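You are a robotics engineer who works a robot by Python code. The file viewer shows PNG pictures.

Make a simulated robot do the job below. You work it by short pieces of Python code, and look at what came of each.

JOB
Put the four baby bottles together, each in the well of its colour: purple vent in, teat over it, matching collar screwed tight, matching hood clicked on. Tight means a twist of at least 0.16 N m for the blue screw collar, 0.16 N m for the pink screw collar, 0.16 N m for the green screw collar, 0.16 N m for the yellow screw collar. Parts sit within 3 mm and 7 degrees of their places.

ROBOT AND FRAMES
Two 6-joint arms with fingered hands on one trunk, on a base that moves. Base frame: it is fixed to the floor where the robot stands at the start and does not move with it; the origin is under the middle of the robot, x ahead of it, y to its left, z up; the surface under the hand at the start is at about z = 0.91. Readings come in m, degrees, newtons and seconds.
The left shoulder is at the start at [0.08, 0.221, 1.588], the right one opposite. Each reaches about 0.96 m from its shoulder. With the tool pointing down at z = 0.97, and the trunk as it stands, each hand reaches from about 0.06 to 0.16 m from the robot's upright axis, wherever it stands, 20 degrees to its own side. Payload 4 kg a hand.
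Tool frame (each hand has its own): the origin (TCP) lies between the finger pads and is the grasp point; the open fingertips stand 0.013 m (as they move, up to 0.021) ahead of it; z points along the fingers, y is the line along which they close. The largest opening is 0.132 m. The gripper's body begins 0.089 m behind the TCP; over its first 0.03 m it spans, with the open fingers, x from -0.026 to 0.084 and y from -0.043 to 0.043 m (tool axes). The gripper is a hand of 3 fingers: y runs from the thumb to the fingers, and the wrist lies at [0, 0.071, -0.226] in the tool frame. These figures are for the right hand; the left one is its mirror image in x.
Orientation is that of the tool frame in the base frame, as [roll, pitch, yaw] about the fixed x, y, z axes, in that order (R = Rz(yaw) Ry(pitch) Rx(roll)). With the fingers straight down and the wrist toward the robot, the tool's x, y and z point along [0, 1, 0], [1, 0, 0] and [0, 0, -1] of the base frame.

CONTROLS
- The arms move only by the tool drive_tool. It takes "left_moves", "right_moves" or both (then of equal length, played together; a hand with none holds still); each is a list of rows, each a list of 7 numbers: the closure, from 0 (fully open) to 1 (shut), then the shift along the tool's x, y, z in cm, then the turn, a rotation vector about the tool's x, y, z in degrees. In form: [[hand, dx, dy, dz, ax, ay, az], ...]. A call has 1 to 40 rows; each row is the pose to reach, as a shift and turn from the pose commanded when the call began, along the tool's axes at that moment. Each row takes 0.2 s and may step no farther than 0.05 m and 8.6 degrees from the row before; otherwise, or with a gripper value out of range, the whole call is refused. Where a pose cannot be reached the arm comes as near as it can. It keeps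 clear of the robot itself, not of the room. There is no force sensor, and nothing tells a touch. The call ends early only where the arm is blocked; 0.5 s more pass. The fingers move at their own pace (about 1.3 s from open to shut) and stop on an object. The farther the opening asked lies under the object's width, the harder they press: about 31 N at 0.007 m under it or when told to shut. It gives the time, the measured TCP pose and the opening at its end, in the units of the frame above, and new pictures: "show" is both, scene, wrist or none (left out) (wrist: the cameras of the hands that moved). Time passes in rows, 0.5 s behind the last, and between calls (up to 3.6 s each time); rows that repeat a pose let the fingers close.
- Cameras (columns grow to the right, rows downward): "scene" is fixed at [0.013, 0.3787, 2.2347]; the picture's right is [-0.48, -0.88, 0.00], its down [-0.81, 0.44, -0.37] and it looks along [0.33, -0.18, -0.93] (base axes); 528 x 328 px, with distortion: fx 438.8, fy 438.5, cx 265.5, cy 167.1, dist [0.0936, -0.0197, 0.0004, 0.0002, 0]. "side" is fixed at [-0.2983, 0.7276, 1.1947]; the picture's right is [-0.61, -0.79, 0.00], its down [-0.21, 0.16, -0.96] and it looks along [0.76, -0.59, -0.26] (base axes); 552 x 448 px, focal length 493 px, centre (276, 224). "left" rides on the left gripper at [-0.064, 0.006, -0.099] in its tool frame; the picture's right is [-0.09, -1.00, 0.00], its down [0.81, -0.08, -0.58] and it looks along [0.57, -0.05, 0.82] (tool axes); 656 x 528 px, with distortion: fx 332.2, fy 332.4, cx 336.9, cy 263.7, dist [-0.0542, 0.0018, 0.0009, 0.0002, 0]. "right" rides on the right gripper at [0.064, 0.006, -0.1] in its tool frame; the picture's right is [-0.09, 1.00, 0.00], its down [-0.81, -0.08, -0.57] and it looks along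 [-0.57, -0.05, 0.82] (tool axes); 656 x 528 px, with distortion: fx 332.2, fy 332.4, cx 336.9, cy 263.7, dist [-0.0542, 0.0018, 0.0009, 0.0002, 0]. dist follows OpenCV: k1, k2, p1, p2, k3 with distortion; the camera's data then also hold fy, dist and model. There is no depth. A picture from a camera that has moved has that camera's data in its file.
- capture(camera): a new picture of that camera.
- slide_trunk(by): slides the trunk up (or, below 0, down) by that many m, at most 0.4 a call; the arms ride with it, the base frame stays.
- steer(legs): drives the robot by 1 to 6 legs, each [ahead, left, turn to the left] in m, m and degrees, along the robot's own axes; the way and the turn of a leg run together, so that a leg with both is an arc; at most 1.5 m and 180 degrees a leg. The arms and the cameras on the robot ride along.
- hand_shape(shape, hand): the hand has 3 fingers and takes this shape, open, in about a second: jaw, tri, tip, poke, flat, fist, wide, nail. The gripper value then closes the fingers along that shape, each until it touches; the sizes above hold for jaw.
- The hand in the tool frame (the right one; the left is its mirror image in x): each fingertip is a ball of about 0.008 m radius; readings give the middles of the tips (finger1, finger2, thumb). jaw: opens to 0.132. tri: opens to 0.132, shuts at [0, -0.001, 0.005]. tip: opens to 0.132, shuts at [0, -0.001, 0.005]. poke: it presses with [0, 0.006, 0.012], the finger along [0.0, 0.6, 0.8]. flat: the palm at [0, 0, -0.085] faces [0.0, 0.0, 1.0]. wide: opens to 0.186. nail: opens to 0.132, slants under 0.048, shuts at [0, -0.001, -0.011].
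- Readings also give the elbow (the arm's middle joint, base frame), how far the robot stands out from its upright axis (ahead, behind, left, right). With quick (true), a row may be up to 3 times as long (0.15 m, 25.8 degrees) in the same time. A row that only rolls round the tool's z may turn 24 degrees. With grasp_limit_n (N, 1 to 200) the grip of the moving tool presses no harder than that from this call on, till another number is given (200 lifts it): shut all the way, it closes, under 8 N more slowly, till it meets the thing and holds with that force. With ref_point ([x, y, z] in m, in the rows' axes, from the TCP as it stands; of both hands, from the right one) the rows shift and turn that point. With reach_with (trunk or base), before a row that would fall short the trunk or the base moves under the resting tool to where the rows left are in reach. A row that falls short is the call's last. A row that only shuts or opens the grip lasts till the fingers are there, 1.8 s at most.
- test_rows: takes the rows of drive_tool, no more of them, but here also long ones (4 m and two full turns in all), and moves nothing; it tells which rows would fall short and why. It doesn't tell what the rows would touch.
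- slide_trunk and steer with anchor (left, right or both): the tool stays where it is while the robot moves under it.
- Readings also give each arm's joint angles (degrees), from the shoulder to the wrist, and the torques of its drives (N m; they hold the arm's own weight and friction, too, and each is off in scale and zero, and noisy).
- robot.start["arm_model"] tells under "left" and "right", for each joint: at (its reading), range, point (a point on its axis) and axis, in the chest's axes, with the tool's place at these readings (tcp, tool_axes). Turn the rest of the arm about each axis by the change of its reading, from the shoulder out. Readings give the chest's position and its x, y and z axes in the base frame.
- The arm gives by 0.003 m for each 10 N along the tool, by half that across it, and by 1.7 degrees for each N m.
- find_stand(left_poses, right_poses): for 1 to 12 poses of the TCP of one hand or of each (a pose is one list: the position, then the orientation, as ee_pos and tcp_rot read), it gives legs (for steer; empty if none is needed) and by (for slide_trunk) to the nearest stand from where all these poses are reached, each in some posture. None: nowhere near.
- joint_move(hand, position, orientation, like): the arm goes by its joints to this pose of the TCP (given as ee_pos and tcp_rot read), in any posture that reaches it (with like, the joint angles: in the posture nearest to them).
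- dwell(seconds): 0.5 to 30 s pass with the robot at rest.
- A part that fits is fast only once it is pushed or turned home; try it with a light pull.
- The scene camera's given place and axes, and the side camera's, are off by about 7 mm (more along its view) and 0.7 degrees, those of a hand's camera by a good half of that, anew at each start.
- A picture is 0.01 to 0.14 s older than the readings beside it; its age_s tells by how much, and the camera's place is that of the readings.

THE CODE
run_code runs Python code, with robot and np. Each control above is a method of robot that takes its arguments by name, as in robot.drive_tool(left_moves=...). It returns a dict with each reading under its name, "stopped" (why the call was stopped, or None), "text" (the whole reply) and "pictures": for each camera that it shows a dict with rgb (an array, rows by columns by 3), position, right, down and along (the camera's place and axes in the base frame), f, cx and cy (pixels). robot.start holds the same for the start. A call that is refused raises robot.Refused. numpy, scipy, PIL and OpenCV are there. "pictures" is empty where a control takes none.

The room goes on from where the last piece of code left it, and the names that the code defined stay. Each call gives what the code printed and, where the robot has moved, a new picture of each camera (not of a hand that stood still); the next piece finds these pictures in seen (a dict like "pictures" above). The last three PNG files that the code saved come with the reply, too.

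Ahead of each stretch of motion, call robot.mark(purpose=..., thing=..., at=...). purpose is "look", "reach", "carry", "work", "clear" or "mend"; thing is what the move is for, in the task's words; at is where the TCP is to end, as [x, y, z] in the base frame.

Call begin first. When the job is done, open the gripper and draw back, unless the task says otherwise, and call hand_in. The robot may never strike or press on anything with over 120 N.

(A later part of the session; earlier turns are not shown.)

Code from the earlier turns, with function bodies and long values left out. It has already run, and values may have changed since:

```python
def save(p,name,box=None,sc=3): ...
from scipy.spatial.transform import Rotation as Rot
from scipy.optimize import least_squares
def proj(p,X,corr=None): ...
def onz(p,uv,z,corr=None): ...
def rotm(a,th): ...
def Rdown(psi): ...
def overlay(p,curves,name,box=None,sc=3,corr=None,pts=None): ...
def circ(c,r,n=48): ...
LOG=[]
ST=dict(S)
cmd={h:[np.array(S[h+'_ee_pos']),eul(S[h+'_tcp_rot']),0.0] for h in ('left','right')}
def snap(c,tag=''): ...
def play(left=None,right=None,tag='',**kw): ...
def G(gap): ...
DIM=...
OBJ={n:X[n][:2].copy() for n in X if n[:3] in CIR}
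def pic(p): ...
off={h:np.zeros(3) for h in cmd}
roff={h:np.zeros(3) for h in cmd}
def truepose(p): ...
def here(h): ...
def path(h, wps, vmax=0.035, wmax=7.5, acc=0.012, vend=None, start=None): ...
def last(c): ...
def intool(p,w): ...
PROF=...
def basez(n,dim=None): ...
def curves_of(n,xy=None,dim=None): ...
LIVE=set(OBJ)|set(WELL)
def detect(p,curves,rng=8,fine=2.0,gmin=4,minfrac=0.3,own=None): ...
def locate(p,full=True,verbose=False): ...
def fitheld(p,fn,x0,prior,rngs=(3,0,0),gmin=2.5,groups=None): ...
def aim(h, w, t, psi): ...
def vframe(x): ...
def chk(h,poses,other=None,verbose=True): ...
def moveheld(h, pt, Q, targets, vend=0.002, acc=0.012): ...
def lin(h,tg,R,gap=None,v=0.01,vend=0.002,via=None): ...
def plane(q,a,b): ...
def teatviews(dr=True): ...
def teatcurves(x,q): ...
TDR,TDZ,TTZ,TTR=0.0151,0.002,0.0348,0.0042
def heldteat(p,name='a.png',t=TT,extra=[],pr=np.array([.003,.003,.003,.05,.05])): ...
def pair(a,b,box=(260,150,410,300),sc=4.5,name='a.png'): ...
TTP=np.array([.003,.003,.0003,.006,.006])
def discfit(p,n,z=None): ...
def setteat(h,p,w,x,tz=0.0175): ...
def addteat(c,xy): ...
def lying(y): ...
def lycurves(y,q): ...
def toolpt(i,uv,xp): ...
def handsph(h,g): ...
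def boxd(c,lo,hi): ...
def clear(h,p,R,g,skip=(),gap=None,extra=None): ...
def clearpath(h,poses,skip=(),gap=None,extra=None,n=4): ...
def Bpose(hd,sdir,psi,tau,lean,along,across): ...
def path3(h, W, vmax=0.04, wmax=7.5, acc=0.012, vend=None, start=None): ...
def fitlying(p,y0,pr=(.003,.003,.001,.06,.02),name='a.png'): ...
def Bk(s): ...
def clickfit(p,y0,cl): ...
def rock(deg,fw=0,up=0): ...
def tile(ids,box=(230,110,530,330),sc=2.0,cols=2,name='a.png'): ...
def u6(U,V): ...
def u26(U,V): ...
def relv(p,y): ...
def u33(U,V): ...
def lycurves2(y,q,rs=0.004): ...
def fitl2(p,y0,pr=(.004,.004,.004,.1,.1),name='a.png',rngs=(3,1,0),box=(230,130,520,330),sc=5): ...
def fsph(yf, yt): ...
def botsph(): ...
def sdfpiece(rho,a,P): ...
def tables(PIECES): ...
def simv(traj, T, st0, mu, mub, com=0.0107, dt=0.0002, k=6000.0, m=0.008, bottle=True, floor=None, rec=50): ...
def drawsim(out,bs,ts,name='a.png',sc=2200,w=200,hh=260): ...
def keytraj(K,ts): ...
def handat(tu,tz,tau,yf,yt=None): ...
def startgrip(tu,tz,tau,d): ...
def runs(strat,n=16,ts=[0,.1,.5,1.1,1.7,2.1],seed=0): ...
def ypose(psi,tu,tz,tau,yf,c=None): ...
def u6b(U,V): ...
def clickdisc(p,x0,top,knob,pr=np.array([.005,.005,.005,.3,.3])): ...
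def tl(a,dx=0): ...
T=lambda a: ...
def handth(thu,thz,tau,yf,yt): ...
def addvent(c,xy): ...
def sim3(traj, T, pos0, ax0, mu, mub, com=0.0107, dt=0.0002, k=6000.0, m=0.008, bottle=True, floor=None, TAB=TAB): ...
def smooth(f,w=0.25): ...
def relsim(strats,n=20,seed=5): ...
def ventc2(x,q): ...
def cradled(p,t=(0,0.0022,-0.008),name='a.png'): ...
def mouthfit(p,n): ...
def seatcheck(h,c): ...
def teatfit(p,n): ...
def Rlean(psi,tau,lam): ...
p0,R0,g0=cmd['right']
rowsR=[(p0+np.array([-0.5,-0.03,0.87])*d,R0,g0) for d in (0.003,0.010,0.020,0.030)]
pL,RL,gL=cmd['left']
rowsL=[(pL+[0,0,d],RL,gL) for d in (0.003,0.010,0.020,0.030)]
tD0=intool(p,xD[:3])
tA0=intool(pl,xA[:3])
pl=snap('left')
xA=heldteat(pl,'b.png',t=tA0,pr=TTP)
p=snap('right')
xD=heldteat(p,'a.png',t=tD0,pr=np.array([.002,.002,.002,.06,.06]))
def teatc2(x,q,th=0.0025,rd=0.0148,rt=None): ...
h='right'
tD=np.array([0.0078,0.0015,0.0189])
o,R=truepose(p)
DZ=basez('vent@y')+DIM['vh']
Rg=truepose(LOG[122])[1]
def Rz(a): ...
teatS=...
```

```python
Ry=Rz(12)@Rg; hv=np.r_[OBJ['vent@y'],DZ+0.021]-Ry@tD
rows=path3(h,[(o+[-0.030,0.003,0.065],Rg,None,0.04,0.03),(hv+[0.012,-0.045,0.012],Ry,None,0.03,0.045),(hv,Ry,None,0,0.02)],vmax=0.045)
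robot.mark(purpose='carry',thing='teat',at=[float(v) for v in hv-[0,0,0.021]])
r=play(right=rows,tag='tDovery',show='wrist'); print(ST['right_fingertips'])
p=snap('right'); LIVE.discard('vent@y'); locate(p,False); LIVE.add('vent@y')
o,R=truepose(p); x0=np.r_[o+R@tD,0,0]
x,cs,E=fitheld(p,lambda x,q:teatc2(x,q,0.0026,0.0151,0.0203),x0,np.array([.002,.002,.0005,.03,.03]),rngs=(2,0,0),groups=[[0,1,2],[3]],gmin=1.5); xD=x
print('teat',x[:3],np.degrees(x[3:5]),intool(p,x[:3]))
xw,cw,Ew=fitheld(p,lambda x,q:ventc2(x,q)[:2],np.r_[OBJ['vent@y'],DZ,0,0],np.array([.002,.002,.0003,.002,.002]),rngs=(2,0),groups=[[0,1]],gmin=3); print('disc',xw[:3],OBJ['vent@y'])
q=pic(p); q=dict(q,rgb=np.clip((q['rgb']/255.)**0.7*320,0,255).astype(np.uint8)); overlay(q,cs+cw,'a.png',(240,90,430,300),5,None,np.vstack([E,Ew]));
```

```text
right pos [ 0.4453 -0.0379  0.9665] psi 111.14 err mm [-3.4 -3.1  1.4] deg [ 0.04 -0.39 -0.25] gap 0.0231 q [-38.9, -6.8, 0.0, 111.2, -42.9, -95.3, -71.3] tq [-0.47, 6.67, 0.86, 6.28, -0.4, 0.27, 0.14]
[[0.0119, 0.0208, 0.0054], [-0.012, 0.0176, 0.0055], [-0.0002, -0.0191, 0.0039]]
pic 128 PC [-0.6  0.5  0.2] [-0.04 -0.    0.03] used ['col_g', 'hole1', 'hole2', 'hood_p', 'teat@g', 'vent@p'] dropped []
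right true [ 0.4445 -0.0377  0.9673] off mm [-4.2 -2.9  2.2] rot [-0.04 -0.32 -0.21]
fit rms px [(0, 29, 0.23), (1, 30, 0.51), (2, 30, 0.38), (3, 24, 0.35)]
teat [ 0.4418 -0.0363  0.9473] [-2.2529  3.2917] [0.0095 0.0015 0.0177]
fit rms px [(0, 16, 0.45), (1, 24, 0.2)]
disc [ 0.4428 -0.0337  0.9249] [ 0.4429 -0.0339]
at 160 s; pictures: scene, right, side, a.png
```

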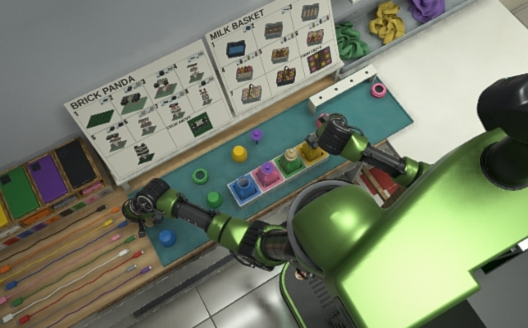

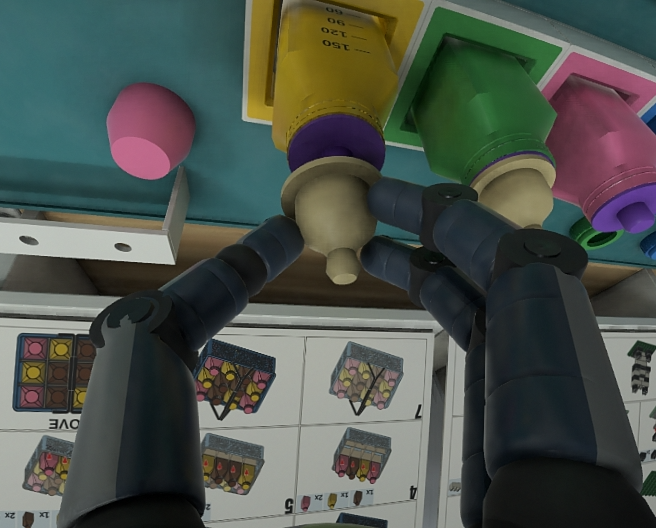

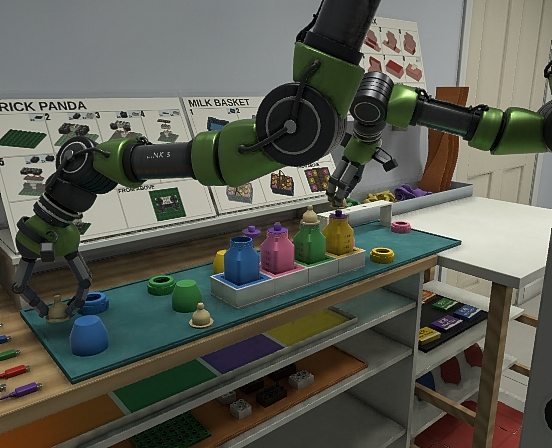

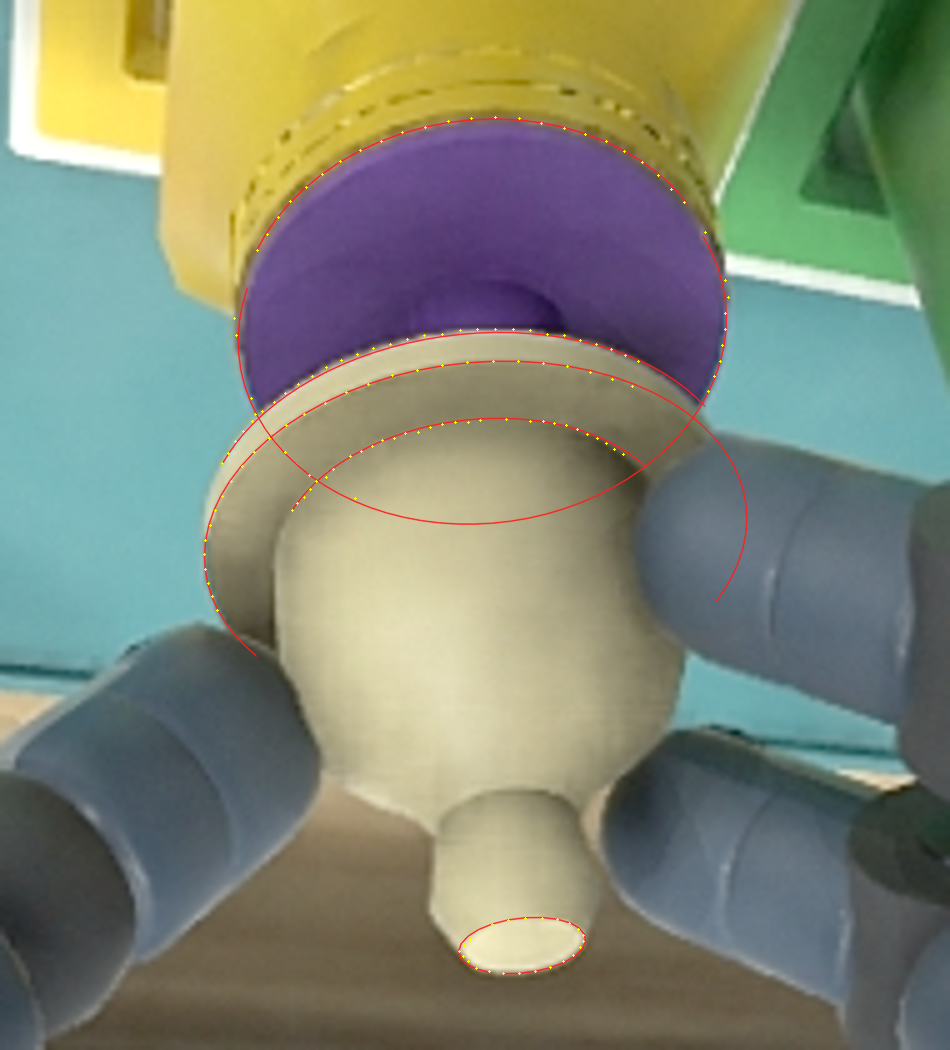

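```python
tD=np.array([0.0081,0.0015,0.0187]); est=o+R@tD; w=xw[:3].copy(); w[:2]=0.5*(w[:2]+OBJ['bot@y'])
Q=Rot.from_rotvec(np.radians([0.7,-0.5,0])).as_matrix()
rows=moveheld(h,est,Q,[(w+[0,0,0.012],0.006),(w+[0,0,0.0006],0.005)],vend=0.0015); print(len(rows))
r=play(right=rows,tag='tDon',show='wrist')
def rimcheck(h,c,t,w,name='a.png',box=(260,120,420,300)):
    p=snap(h); LIVE.discard('vent@'+c); locate(p,False); LIVE.add('vent@'+c); o,R=truepose(p); f=o+R@t; print('teat foot rel disc mm',np.round(1e3*(f-w),1))
    q=pic(p); q=dict(q,rgb=np.clip((q['rgb']/255.)**0.7*320,0,255).astype(np.uint8))
    overlay(q,teatc2(np.r_[f,0,0],q,0.0026,0.0151,0.0204)[:2]+ventc2(np.r_[w,0,0],q)[1:2],name,box,6); return p,f
p,f=rimcheck(h,'y',tD,w)
```

```text
5
right pos [ 0.4441 -0.0349  0.9464] psi 111.13 err mm [-3.6 -1.8  2.9] deg [ 0.12 -0.14 -0.28] gap 0.0232 q [-39.1, -7.3, 0.0, 108.2, -42.3, -92.4, -68.3] tq [-1.55, 6.18, 1.65, 5.32, -0.05, 0.37, 0.09]
pic 130 PC [-0.3 -0.2  0.3] [ 0.05 -0.02  0.03] used ['hole1', 'hole2', 'hood_p', 'teat@g', 'vent@p'] dropped []
right true [ 0.4438 -0.0352  0.947 ] off mm [-3.9 -2.1  3.4] rot [ 0.11 -0.15 -0.2 ]
teat foot rel disc mm [0.2 0.9 1.8]
at 161 s; pictures: scene, right, side, a.png
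```

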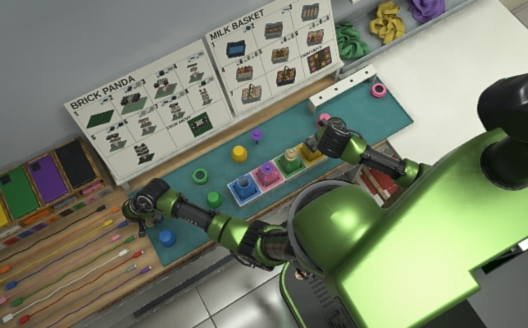

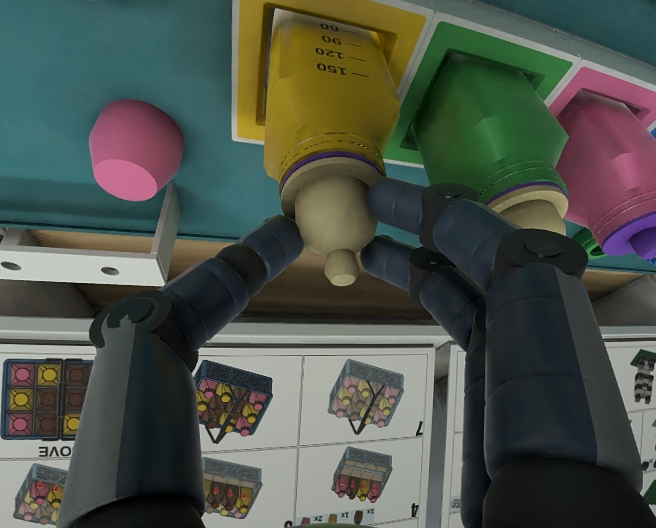

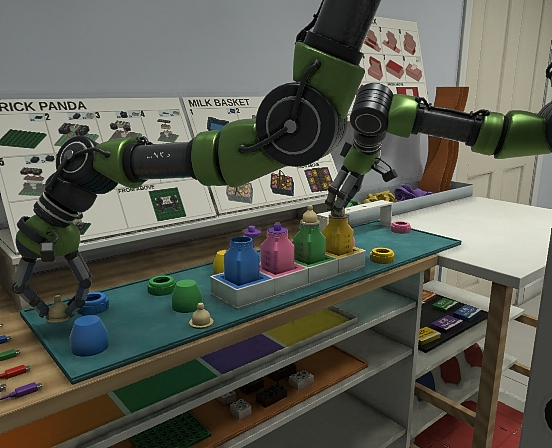

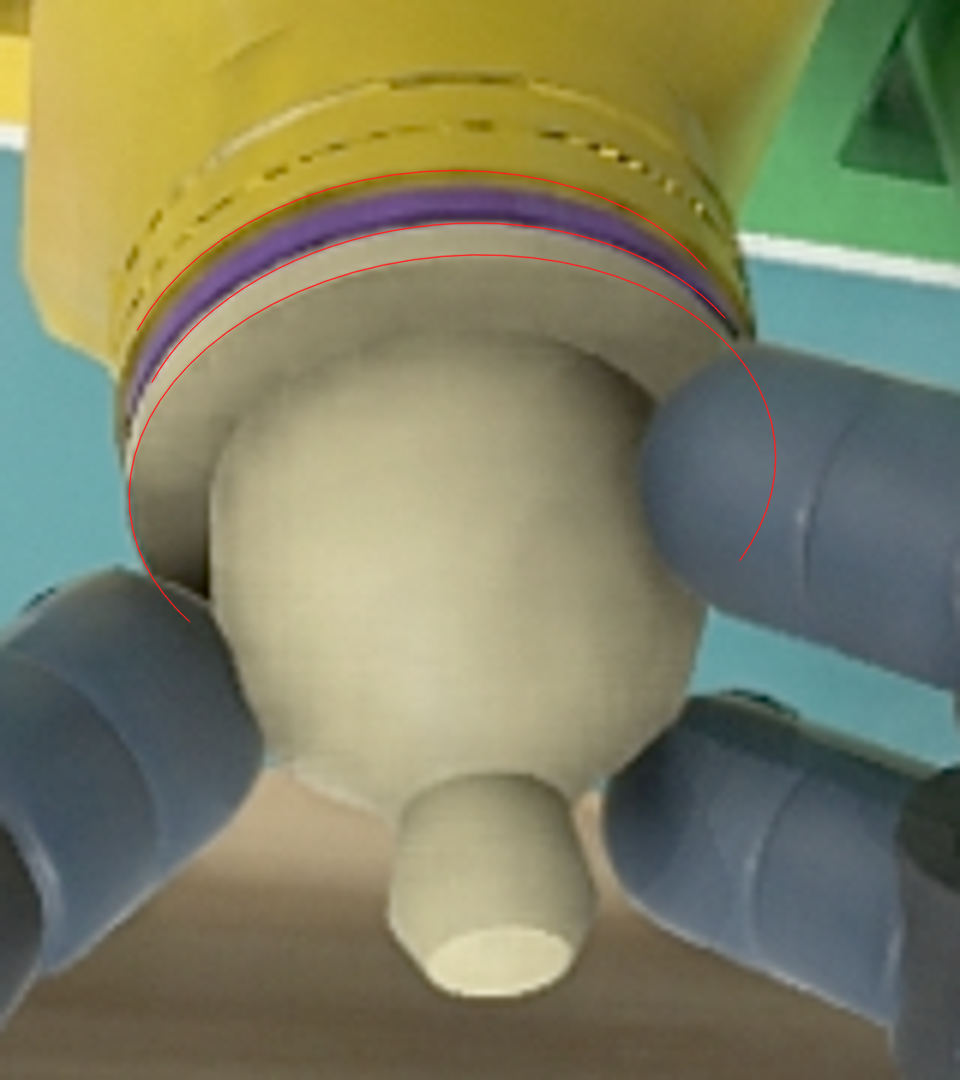

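```python
p0,R0,g0=cmd[h]; p1=p0+[0,-0.0004,-0.0009]
rows=[(p1,R0,g0),(p1,R0,G(0.032)),(p1,R0,G(0.042))]
robot.mark(purpose='clear',thing='teat',at=[float(v) for v in p1+off[h]])
r=play(right=rows,tag='tDrel',show='wrist')
def teatcheck(h,c,w,name='a.png',box=(260,120,420,300)):
    p=snap(h); LIVE.discard('vent@'+c); locate(p,False)
    x,cs,E=fitheld(p,lambda x,q:teatc2(x,q,0.0026,0.0151,0.0204),np.r_[w,0,0],np.array([.002,.002,.0003,.01,.01]),rngs=(3,0,0),groups=[[0,1,2],[3]],gmin=1.5)
    print('teat',x[:3],'rel disc',np.round(1e3*(x[:3]-w),1),'rel mouth',np.round(1e3*(x[:2]-OBJ['bot@'+c]),1),np.degrees(x[3:5]))
    q=pic(p); q=dict(q,rgb=np.clip((q['rgb']/255.)**0.7*320,0,255).astype(np.uint8)); overlay(q,cs,name,box,6,None,E); return p,x
p,x=teatcheck(h,'y',xw[:3])
```

```text
right pos [ 0.4455 -0.034   0.944 ] psi 111.13 err mm [-2.2 -0.5  1.4] deg [ 0.12 -0.14 -0.28] gap 0.0418 q [-39.0, -7.3, 0.0, 107.8, -42.2, -92.1, -68.1] tq [-0.53, 7.58, 1.87, 7.16, -0.41, 0.41, 0.19]
pic 132 PC [-0.8 -0.5 -0.1] [-0.01 -0.02  0.09] used ['hole1', 'hole2', 'hood_p', 'teat@g', 'vent@p'] dropped []
right true [ 0.4442 -0.035   0.9443] off mm [-3.6 -1.5  1.7] rot [ 0.11 -0.12 -0.15]
fit rms px [(0, 24, 0.75), (1, 28, 0.88), (2, 14, 0.59), (3, 11, 0.41)]
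teat [ 0.4394 -0.0337  0.9275] rel disc [-3.5 -0.1  2.7] rel mouth [-3.   0.3] [2.5947 1.1735]
at 163 s; pictures: scene, right, side, a.png
```

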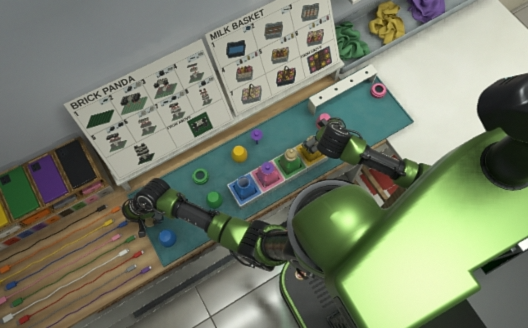

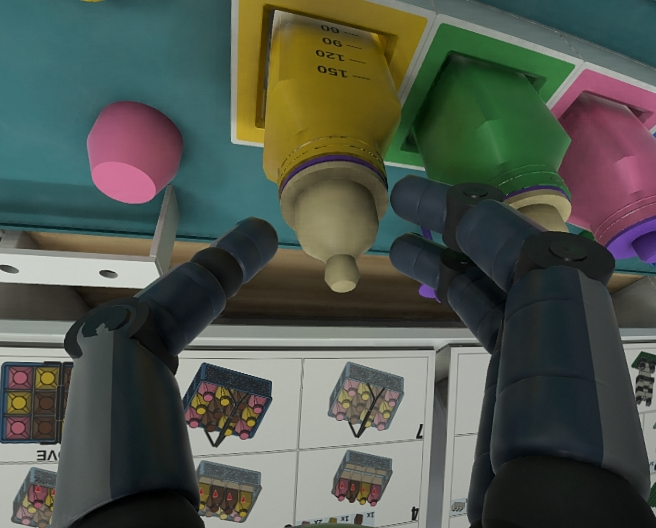

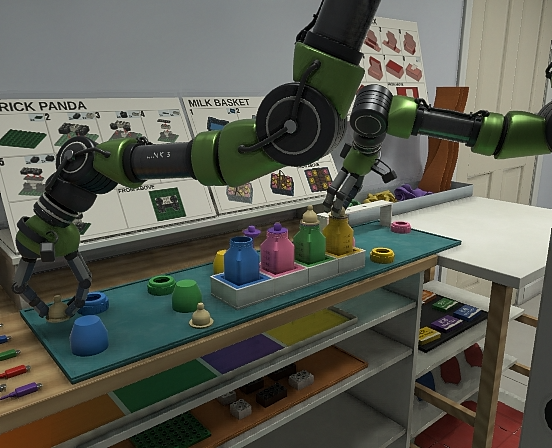

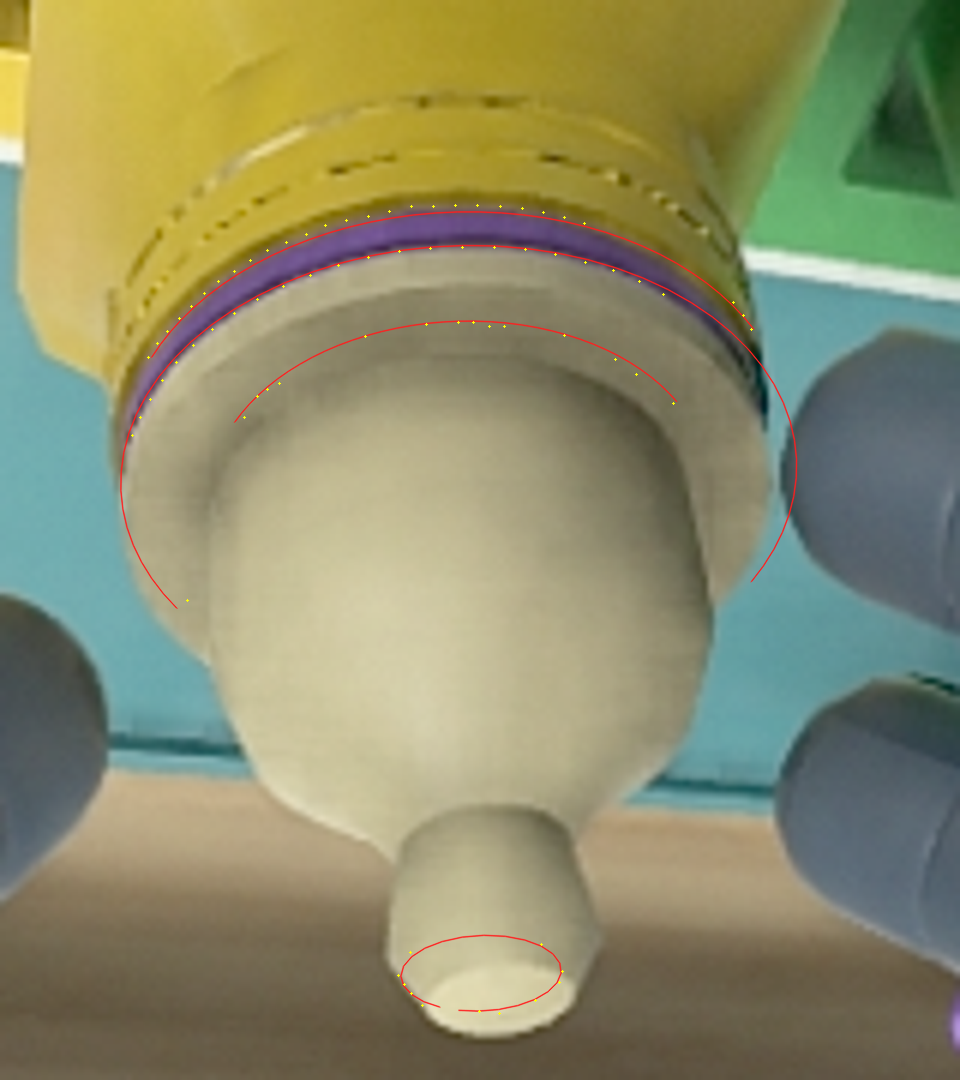

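```python
def teatcheck2(p,c,w,d0=(0,0),name='a.png',box=(260,120,420,300)):
    x,cs,E=fitheld(p,lambda x,q:teatc2(x,q,0.0026,0.0151,0.0204),np.r_[w[:2]+d0,DZ,0,0],np.array([.001,.001,.0002,.005,.005]),rngs=(0,0),groups=[[0,1,2],[3]],gmin=1.5)
    print('teat',x[:3],'rel disc',np.round(1e3*(x[:3]-w),1),'rel mouth',np.round(1e3*(x[:2]-OBJ['bot@'+c]),1),np.degrees(x[3:5]))
    q=pic(p); q=dict(q,rgb=np.clip((q['rgb']/255.)**0.7*320,0,255).astype(np.uint8)); overlay(q,cs,name,box,6,None,E); return x
x=teatcheck2(p,'y',xw[:3],(0.0008,0.0008)); addteat('y',x)
save(LOG[105],'b.png',(95,55,265,215),6)
```

```text
fit rms px [(0, 34, 0.46), (1, 36, 0.39), (2, 27, 0.27), (3, 13, 4.81)]
teat [ 0.4426 -0.0333  0.9268] rel disc [-0.2  0.3  2. ] rel mouth [0.3 0.7] [0.0181 0.1478]
at 163 s; pictures: a.png, b.png
```

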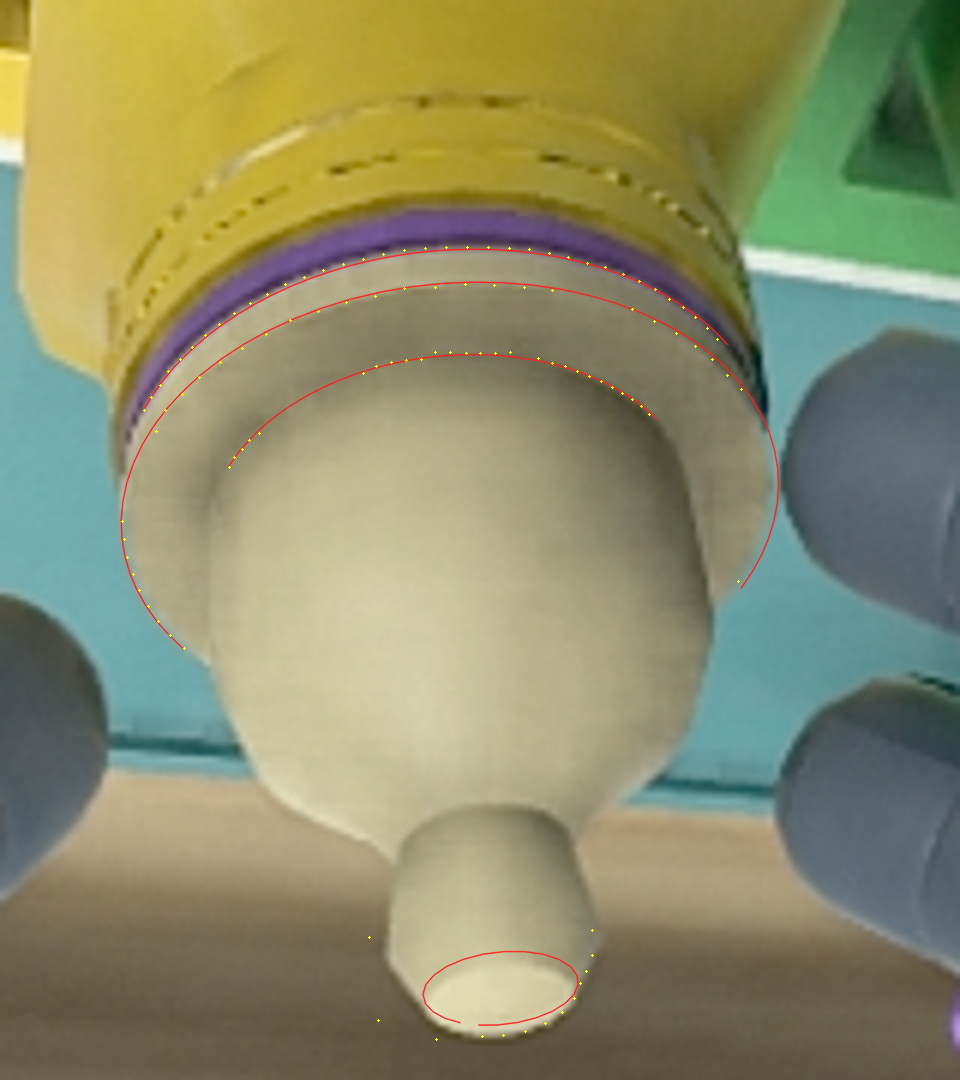

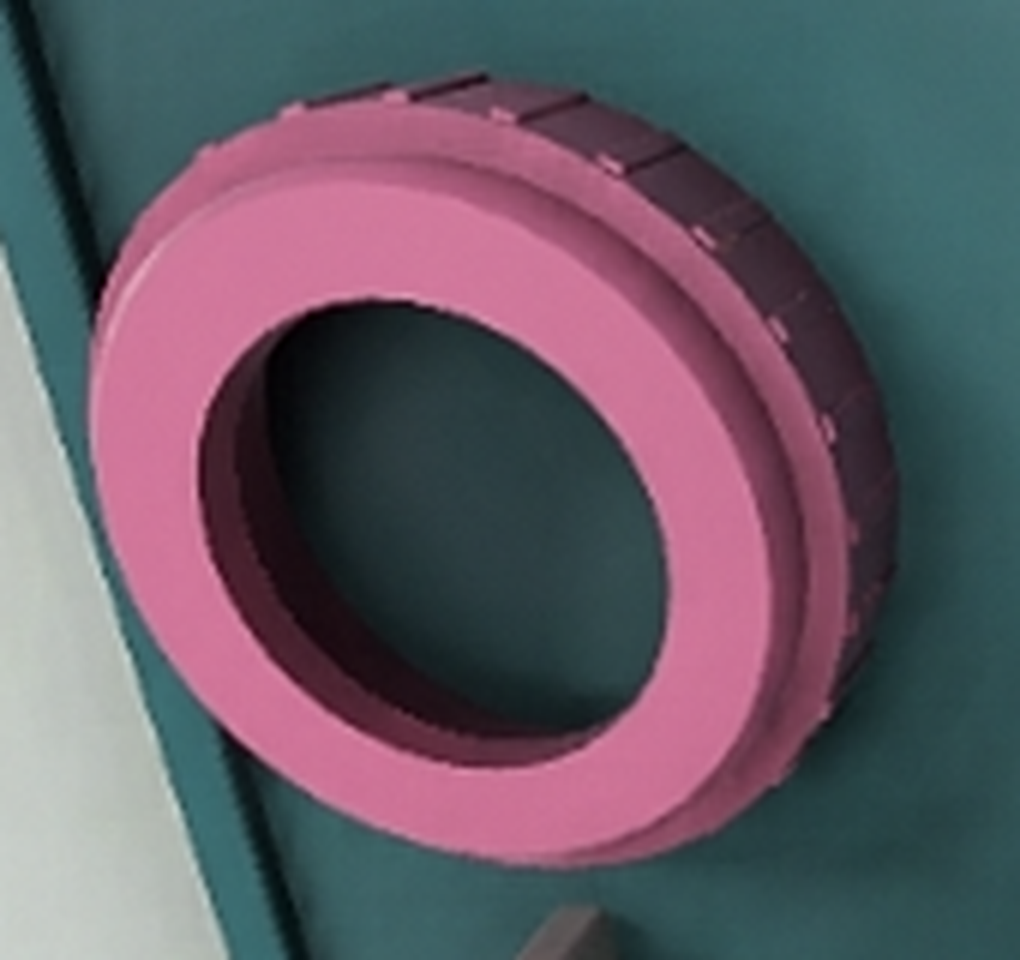

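```python
pp=LOG[105]; q=pic(pp); uu=lambda U,V:np.array([95+(U+.5)/6-.5,55+(V+.5)/6-.5]); cc=OBJ['col_p']; Z0=DIM['Z0']
def ringfit(q,cc,pts,r0,z0,zb):
    o=least_squares(lambda y:[np.linalg.norm(proj(q,circ([cc[0],cc[1],zb+y[1]],y[0],1500))-u,axis=1).min() for u in pts],[r0,z0],x_scale=1e-3); return np.round(o.x,4),np.round(o.fun,1)
print('body top',ringfit(q,cc,[uu(*a) for a in [(140,222),(240,137),(345,104),(450,108),(560,143),(660,205),(740,285),(800,378),(838,480),(848,580),(838,670),(800,750),(730,820),(650,855)]],0.027,0.015,Z0))
print('body foot',ringfit(q,cc,[uu(*a) for a in [(520,81),(620,110),(720,170),(800,255),(862,355),(893,460),(897,540)]],0.027,0.0,Z0))
print('bead',ringfit(q,cc,[uu(*a) for a in [(250,175),(350,152),(450,160),(560,200),(660,275),(740,370),(790,480),(806,590),(795,680),(750,770)]],0.0245,0.018,Z0))
print('hole foot',ringfit(q,cc,[uu(*a) for a in [(255,365),(236,430),(245,510),(290,600),(370,680),(460,725),(550,738)]],0.0162,0.018,Z0))
print('inner foot',ringfit(q,cc,[uu(*a) for a in [(268,380),(280,460),(320,560),(400,655),(490,712),(560,730)]],0.022,0.0,Z0))
ribs=[uu(*a) for a in [(205,150),(290,108),(395,96),(503,115),(610,163),(703,236),(777,328),(827,428),(850,530),(850,625),(825,712)]]
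A=[np.degrees(np.arctan2(*(onz(q,u,Z0+0.014)[:2]-cc)[::-1])) for u in ribs]; print(np.round(np.diff(np.unwrap(A,period=360)),1),[round(float(np.linalg.norm(onz(q,u,Z0+0.014)[:2]-cc)),4) for u in ribs])
```

```text
body top (array([0.0274, 0.0138]), array([0.1, 0.6, 0.2, 0.1, 0.1, 0.2, 0.2, 0.1, 0.1, 0.4, 0.2, 0.3, 0.5, 0.3]))
body foot (array([ 0.0277, -0.0002]), array([0.2, 0.1, 0.2, 0.3, 0.1, 0.1, 0.1]))
bead (array([0.025, 0.017]), array([0.5, 0.6, 0.4, 0.1, 0.2, 0.1, 0.1, 0.1, 0.5, 1.2]))
hole foot (array([0.0174, 0.0127]), array([0. , 0.6, 0.5, 0. , 0.4, 0.6, 0.4]))
inner foot (array([ 0.0216, -0.0002]), array([0.3, 0.8, 0.2, 0.3, 0.8, 0.4]))
Traceback (most recent call last):
  File "code131", line 10, in <module>
    A=[np.degrees(np.arctan2(*(onz(q,u,Z0+0.014)[:2]-cc)[::-1])) for u in ribs]; print(np.round(np.diff(np.unwrap(A,period=360)),1),[round(float(np.linalg.norm(onz(q,u,Z0+0.014)[:2]-cc)),4) for u in ribs])
                               ~~~~~~~~~~~~~~~~~~~~~^~~
ValueError: operands could not be broadcast together with shapes (1,3) (2,)
at 163 s; pictures: none, as the robot has not moved
```

```python
PROF['col']=[(0,0.028),(0.0138,0.028),(0.014,0.025),(0.0206,0.0245)]
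TC=np.array([0,0.001,0.0158]); wc=np.r_[OBJ['col_y'],Z0]; PSR=150
o=here('right'); Rn=Rot.from_rotvec(roff['right']).as_matrix()@cmd['right'][1]; hvC=aim('right',wc+[0,0,0.032],TC,PSR)
rowsR=path3('right',[(o+[-0.008,-0.002,0.042],Rn,G(0.050),0.02,0.025),(hvC+[0,0.012,0.115],Rlean(135,0,-6),G(0.065),0.04,0.04),(hvC,Rdown(PSR),G(0.065),0,0.04)],vmax=0.045)
tA=np.array([-0.0004,0.0017,0.0167]); PSL=-120; hvA=aim('left',np.r_[OBJ['vent@p'],DZ+0.021],tA,PSL); oL=here('left')
teatSL=np.array([np.r_[tA+np.array([0.016*np.cos(a),0.016*np.sin(a),-0.002]),0.005] for a in np.linspace(0,2*np.pi,9)[:-1]])
rowsL=path('left',[(oL+[-0.003,-0.03,0.075],-111,None,0.05,0.035),(hvA+[0.01,0.10,0.018],-118,None,0.05,0.048),(hvA,PSL,None,0,0.03)],vmax=0.048)
chk('right',rowsR,rowsL); clearpath('right',rowsR); chk('left',rowsL,rowsR); clearpath('left',rowsL,extra=teatSL,gap=0.026)
```

```text
right 13 rows; joint margin 19 at 2 arm gap 0.179 q end [ -22.  -12.    0.  100.  -34.  -65. -120.]
clear mm [('teat@y', 4.9), ('obs@y', 10.4), ('col_y', 19.8), ('teat@g', 29.6)]
left 16 rows; joint margin 17 at 15 arm gap 0.128 q end [ -23.   -4.    0.  109.  -40.  -98. -105.]
clear mm [('vent@p', 7.5), ('obs@p', 20.1), ('hood_b', 26.5), ('bot@b', 28.9)]
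at 163 s; pictures: none, as the robot has not moved
```

```python
robot.mark(purpose='carry',thing='teat',at=[float(v) for v in hvA-[0,0,0.021]])
r=play(left=rowsL,right=rowsR,tag='tAoverp',show='wrist'); print(ST['left_fingertips'])
def overdisc(h,c,t,name='a.png'):
    p=snap(h); LIVE.discard('vent@'+c); locate(p,False); LIVE.add('vent@'+c); o,R=truepose(p); x0=np.r_[o+R@t,0,0]
    x,cs,E=fitheld(p,lambda x,q:teatc2(x,q,0.0026,0.0151,0.0204),x0,np.array([.002,.002,.0002,.01,.01]),rngs=(0,0),groups=[[0,1,2],[3]],gmin=1.5); print('teat',x[:3],np.degrees(x[3:5]),intool(p,x[:3]))
    xw,cw,Ew=fitheld(p,lambda x,q:ventc2(x,q)[:2],np.r_[OBJ['vent@'+c],DZ,0,0],np.array([.002,.002,.0003,.002,.002]),rngs=(2,0),groups=[[0,1]],gmin=3); print('disc',xw[:3],OBJ['vent@'+c],OBJ['bot@'+c])
    q=pic(p); q=dict(q,rgb=np.clip((q['rgb']/255.)**0.6*340,0,255).astype(np.uint8)); overlay(q,cs+cw,name,(250,120,430,310),5,None,np.vstack([E,Ew])); return p,x,xw
pl,xA,xw=overdisc('left','p',tA)
p=last('right'); locate(p,False)
def colfit(p,n):
    d=detect(p,curves_of(n),3,minfrac=0.15,own=n); q=pic(p)
    o=least_squares(lambda y:np.concatenate([((proj(q,curves_of(n,y)[k][I])-E)*N).sum(1) for k,(I,E,N) in enumerate(d) if len(I)]),OBJ[n],x_scale=1e-3,loss='soft_l1',f_scale=0.5)
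    print(n,'seen at',o.x,'pts',[len(e[0]) for e in d],'rms',round(float(np.sqrt(np.mean(o.fun**2))),2),'map',OBJ[n]); return np.r_[o.x,basez(n)]
wc=colfit(p,'col_y'); print(intool(p,wc))
```

```text
left pos [0.4387 0.142  0.9624] psi -119.80 err mm [-0.9 -1.7  1. ] deg [-0.06 -0.11  0.02] gap 0.0266 q [-23.6, -4.2, 0.0, 110.1, -40.2, -98.1, -104.9] tq [0.1, 6.45, 0.09, 8.51, -0.51, 0.22, -0.19]
right pos [ 0.4119 -0.1518  0.8564] psi 150.10 err mm [-2.7 -3.6  1.4] deg [ 0.26  0.14 -0.05] gap 0.0639 q [-21.1, -13.5, 0.0, 101.3, -33.4, -64.3, -120.5] tq [0.02, 6.19, 0.67, 7.68, -0.29, 0.36, 0.01]
[[-0.0119, 0.0202, 0.0047], [0.012, 0.0202, 0.0052], [-0.0005, -0.0201, 0.0027]]
pic 135 PC [-0.5 -0.6 -0. ] [ 0.05 -0.03 -0.03] used ['bot@b', 'col_g', 'col_p', 'col_y', 'hood_g', 'vent2'] dropped ['teat@y']
left true [0.4377 0.1417 0.9618] off mm [-1.9 -2.1  0.3] rot [-0.05 -0.17 -0.01]
fit rms px [(0, 15, 2.32), (1, 28, 0.22), (2, 28, 0.2), (3, 19, 0.42)]
teat [0.4358 0.1404 0.9451] [0.9505 2.1155] [-0.0011  0.002   0.0167]
fit rms px [(0, 11, 0.32), (1, 22, 0.33)]
disc [0.437  0.1408 0.9252] [0.4366 0.1414] [0.4364 0.1411]
pic 133 PC [ 0.   0.9 -0.4] [-0.01 -0.08 -0.02] used ['col_y', 'hole1', 'hood_p'] dropped []
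right true [ 0.4117 -0.151   0.8563] off mm [-2.8 -2.8  1.3] rot [ 0.19  0.04 -0.03]
col_y seen at [ 0.4101 -0.1492] pts [60, 42] rms 0.29 map [ 0.4101 -0.1492]
[-0.0008  0.0021  0.0474]
at 167 s; pictures: scene, right, left, side, a.png
```

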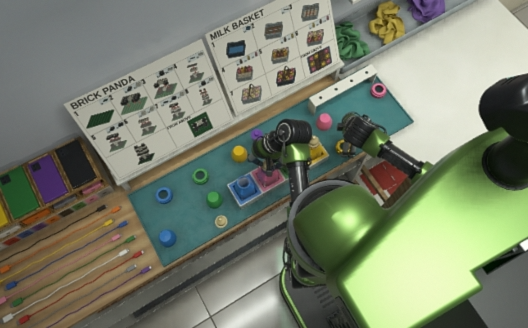

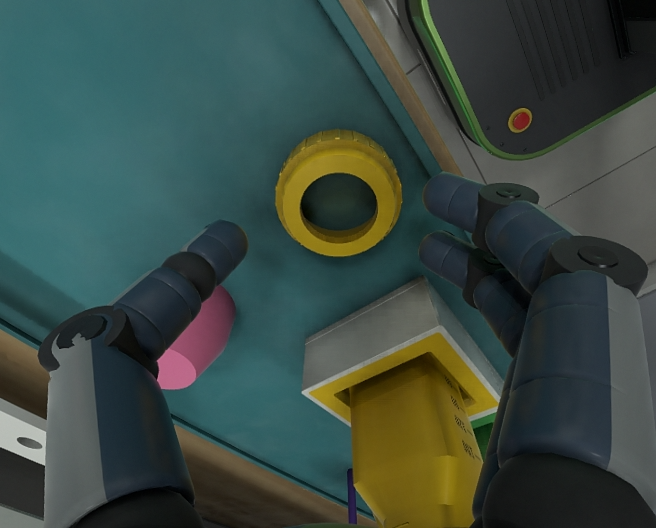

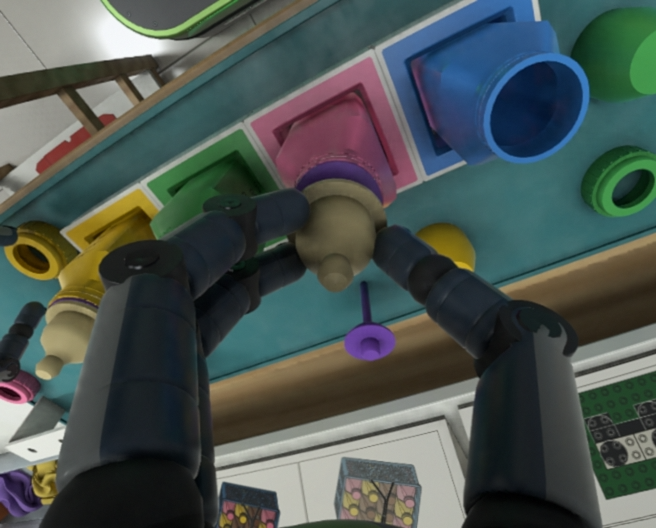

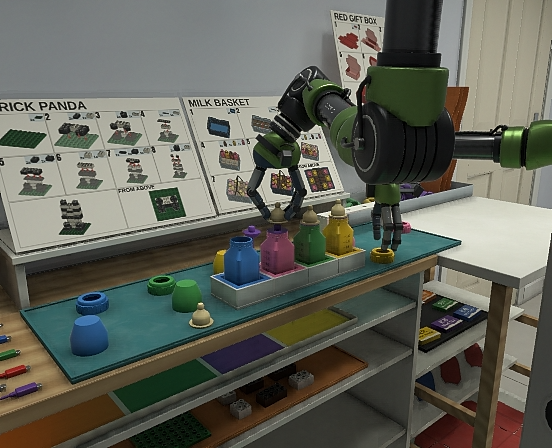

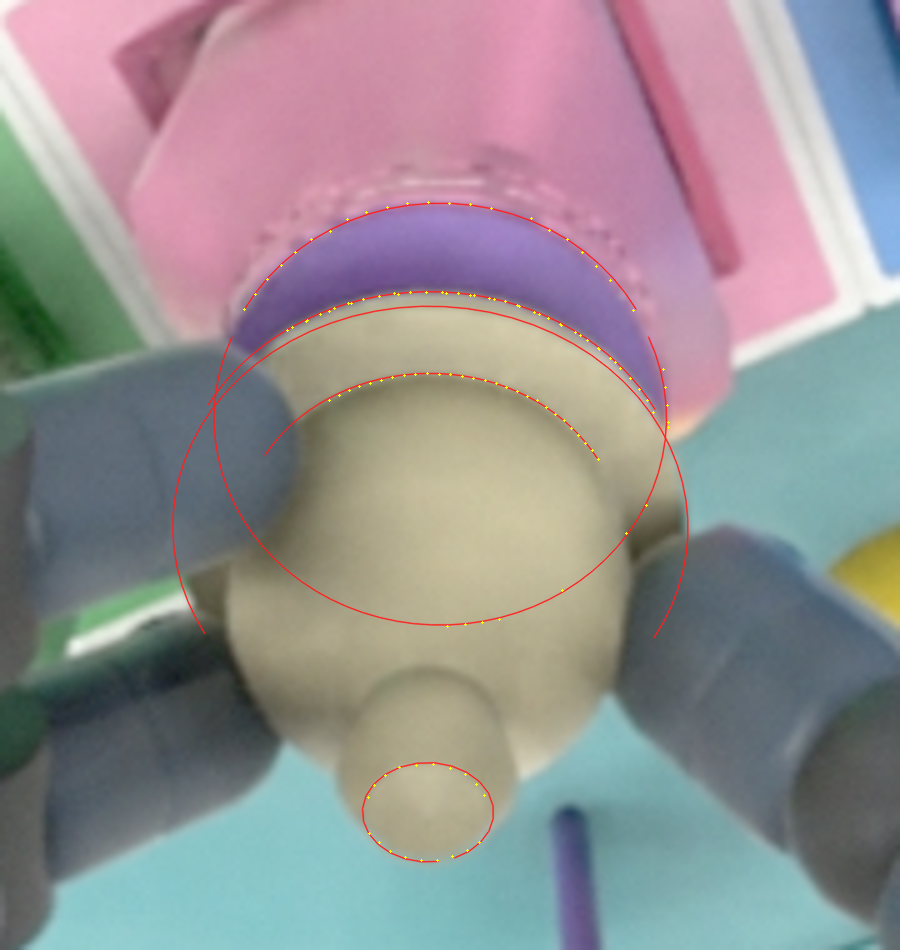

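```python
o,R=truepose(pl); tA=np.array([-0.0008,0.0019,0.0167]); w=np.r_[0.4367,0.1410,DZ]
rowsL=moveheld('left',o+R@tA,Rot.from_rotvec(np.radians([-0.4,-0.9,0])).as_matrix(),[(w+[0,0,0.012],0.006),(w+[0,0,0.0002],0.005)],vend=0.0015)
tgC=aim('right',wc,TC,PSR); rowsR=lin('right',tgC,Rdown(PSR),0.065,v=0.01,via=0.5)
r=play(left=rowsL,right=rowsR,tag='tAon',show='wrist')
pl,f=rimcheck('left','p',tA,w,box=(255,140,415,320))
p=last('right'); locate(p,False); wc=colfit(p,'col_y'); print(intool(p,wc))
```

```text
left pos [0.4385 0.1437 0.9429] psi -119.60 err mm [-1.4 -0.7  1.3] deg [-0.1   0.01  0.22] gap 0.0261 q [-23.2, -5.0, 0.0, 107.8, -39.7, -94.9, -102.5] tq [0.26, 5.03, 0.41, 7.29, -0.45, 0.21, -0.13]
right pos [ 0.4104 -0.1498  0.8258] psi 150.20 err mm [-3.4 -2.9  2.4] deg [ 0.22 -0.1   0.17] gap 0.0639 q [-21.9, -12.8, 0.0, 95.5, -35.6, -60.4, -116.5] tq [-1.01, 5.91, 2.11, 6.02, 0.08, 0.65, 0.15]
pic 138 PC [-0.  -0.8 -0. ] [ 0.01 -0.02 -0.09] used ['bot@b', 'col_g', 'col_p', 'col_y', 'vent2'] dropped ['teat@y']
left true [0.4389 0.1428 0.9431] off mm [-1.  -1.7  1.5] rot [-0.15 -0.01  0.06]
teat foot rel disc mm [0.9 0.4 1.4]
pic 136 PC [-0.1  0.1  0.3] [-0.01  0.    0.  ] used ['col_y'] dropped []
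right true [ 0.4106 -0.149   0.8264] off mm [-3.3 -2.1  3. ] rot [ 0.11 -0.09  0.14]
col_y seen at [ 0.4101 -0.1492] pts [58, 46] rms 0.37 map [ 0.4101 -0.1492]
[0.0004 0.0003 0.0175]
at 168 s; pictures: scene, right, left, side, a.png
```

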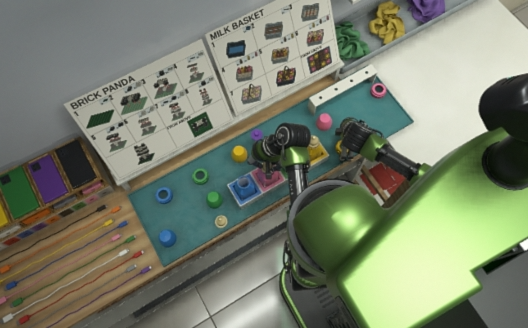

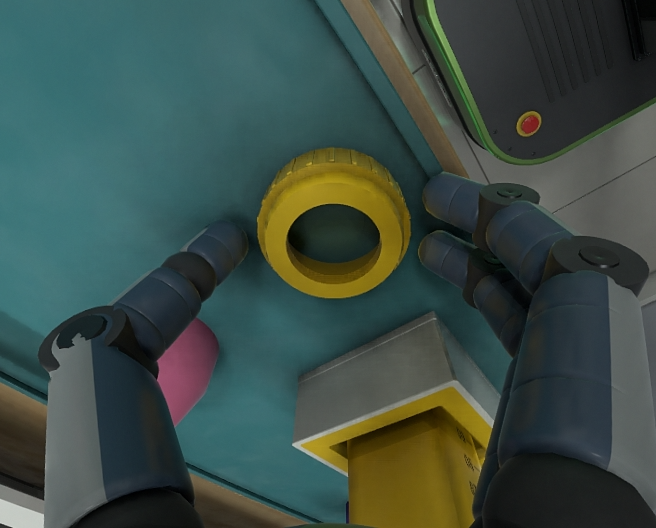

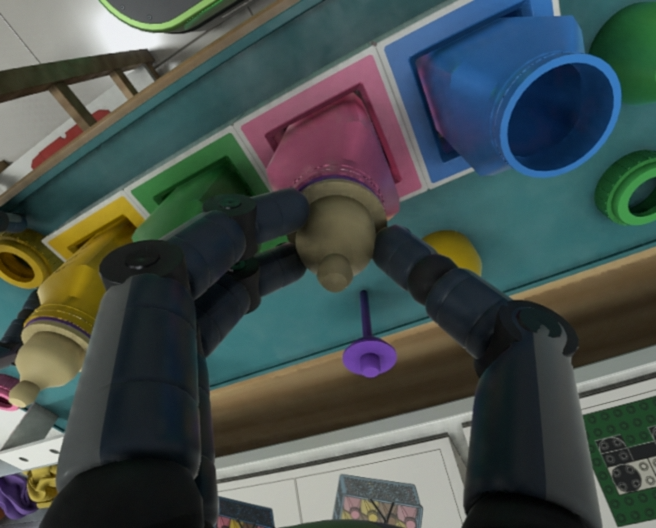

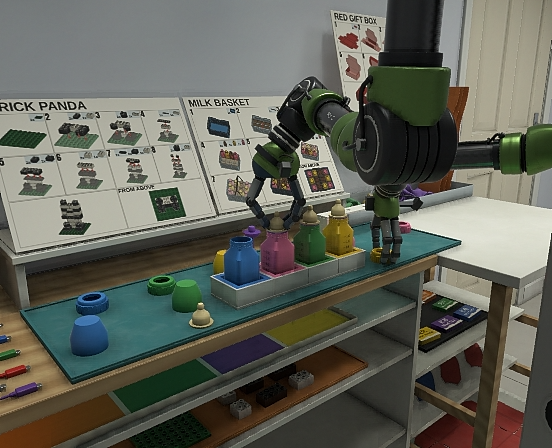

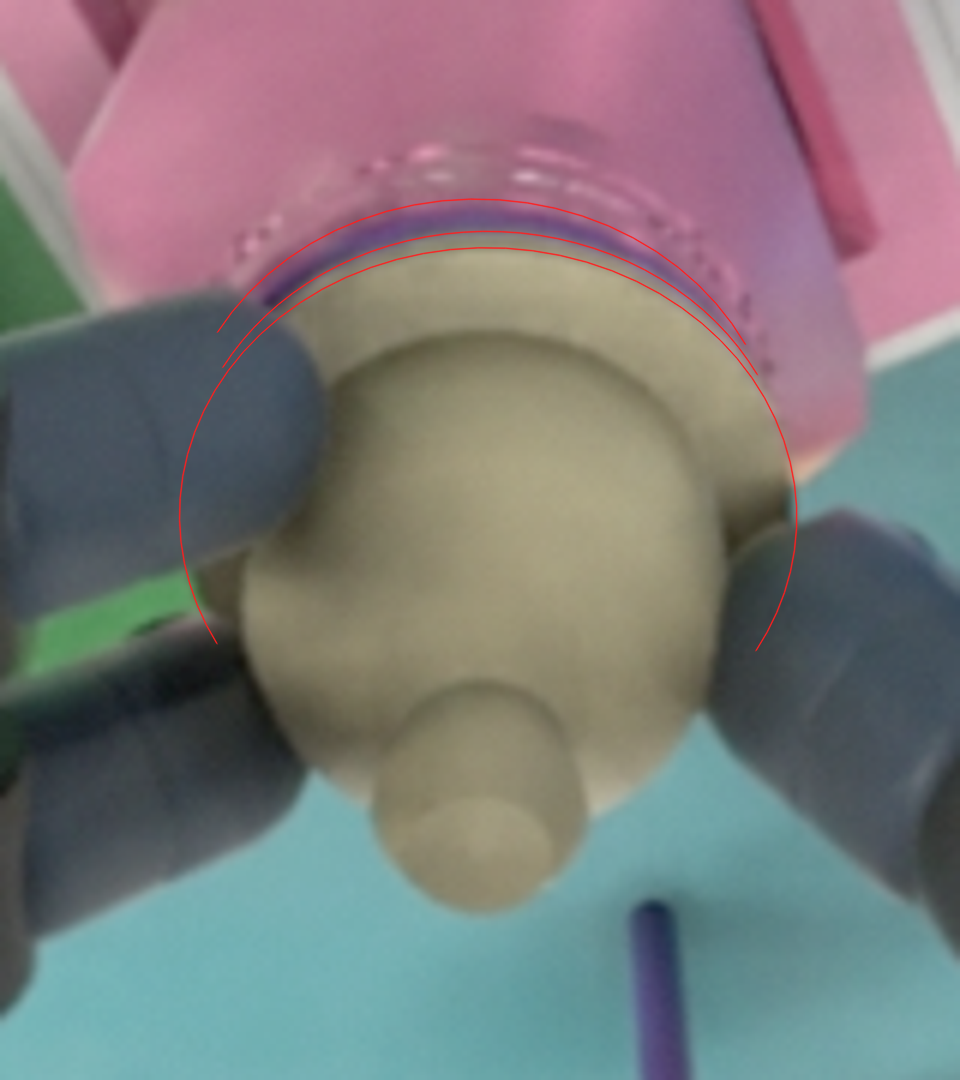

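```python
pL,RL,gL=cmd['left']; p1=pL+[-0.0006,-0.0002,-0.0006]; rowsL=[(p1,RL,gL),(p1,RL,G(0.034)),(p1,RL,G(0.042))]
p0,R0,g0=cmd['right']; p2=p0+R0@[0.0003,-0.0005,0.0019]; rowsR=[(p2,R0,g0),(p2,R0,G(0.060)),(p2,R0,G(0.042))]
robot.mark(purpose='reach',thing='yellow screw collar',at=[float(v) for v in p2+off['right']])
r=play(left=rowsL,right=rowsR,tag='gripcy',show='wrist',grasp_limit_n=9); print(ST['right_fingertips'])
pl=snap('left'); LIVE.discard('vent@p'); locate(pl,False); x=teatcheck2(pl,'p',w,(0,0),box=(255,140,415,320)); addteat('p',x)
def colc(x,q):
    R=vframe(x); T=lambda a:np.array(a)@R.T+x[:3]; c=R.T@(q['position']-x[:3]); a0=np.arctan2(c[1],c[0])
    arc=lambda r,z,w,N=36:T(np.c_[r*np.cos(a0+np.linspace(-w,w,N)),r*np.sin(a0+np.linspace(-w,w,N)),np.full(N,z)])
    return [T(circ([0,0,DIM['ch']],DIM['cri'],60)[:-1]),T(circ([0,0,DIM['ch']],DIM['cro'],60)[:-1]),arc(0.0277,0,0.9)]
def heldcol(p,t,name='b.png',pr=np.array([.002,.002,.002,.05,.05]),rngs=(3,0),extra=[]):
    o,R=truepose(p); x,cs,E=fitheld(p,colc,np.r_[o+R@t,0,0],pr,rngs=rngs,groups=[[0,1],[2]],gmin=2); print('collar foot',x[:3],'tilt',np.round(np.degrees(x[3:5]),2),'in tool',intool(p,x[:3]))
    q=pic(p); q=dict(q,rgb=np.clip((q['rgb']/255.)**0.7*320,0,255).astype(np.uint8))
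    if name: overlay(q,cs+extra,name,(220,110,450,320),5,None,E)
    return x
p=snap('right'); LIVE.discard('col_y'); locate(p,False); xc=heldcol(p,TC)
```

```text
left pos [0.437  0.1425 0.9422] psi -119.70 err mm [-2.3 -1.7  1.2] deg [-0.1   0.01  0.12] gap 0.0426 q [-23.4, -5.1, 0.0, 107.7, -39.7, -94.8, -102.3] tq [-0.1, 6.04, 0.24, 8.65, -0.61, 0.14, -0.18]
right pos [ 0.4108 -0.1498  0.8253] psi 150.10 err mm [-3.3 -2.4  3.8] deg [0.25 0.35 0.07] gap 0.0519 q [-21.5, -12.5, 0.0, 95.2, -35.1, -60.5, -117.0] tq [-0.79, 3.95, 1.13, 5.51, -0.4, 0.6, 0.1]
[[0.0119, 0.0345, 0.0038], [-0.0119, 0.0343, 0.0046], [0.0, -0.0343, 0.0044]]
pic 141 PC [-0.7 -0.1 -0.8] [-0.1  -0.09 -0.03] used ['bot@b', 'col_g', 'col_y', 'vent2'] dropped ['teat@y']
left true [0.4372 0.1426 0.9417] off mm [-2.1 -1.6  0.7] rot [-0.19 -0.03  0.11]
fit rms px [(0, 34, 1.67), (1, 35, 0.28), (2, 27, 0.41), (3, 8, 0.66)]
teat [0.4375 0.1416 0.9251] rel disc [0.8 0.6 0.2] rel mouth [1.1 0.5] [ 1.0447 -1.4008]
pic 142 PC [0. 0. 0.] [0. 0. 0.] used [] dropped []
right true [ 0.4111 -0.1496  0.8256] off mm [-3.  -2.2  4.1] rot [0.2  0.3  0.04]
fit rms px [(0, 56, 0.35), (1, 46, 0.4), (2, 31, 0.39)]
collar foot [ 0.409  -0.1498  0.8087] tilt [-0.14  0.13] in tool [0.0012 0.0017 0.0169]
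at 170 s; pictures: scene, right, left, side, a.png, b.png
```

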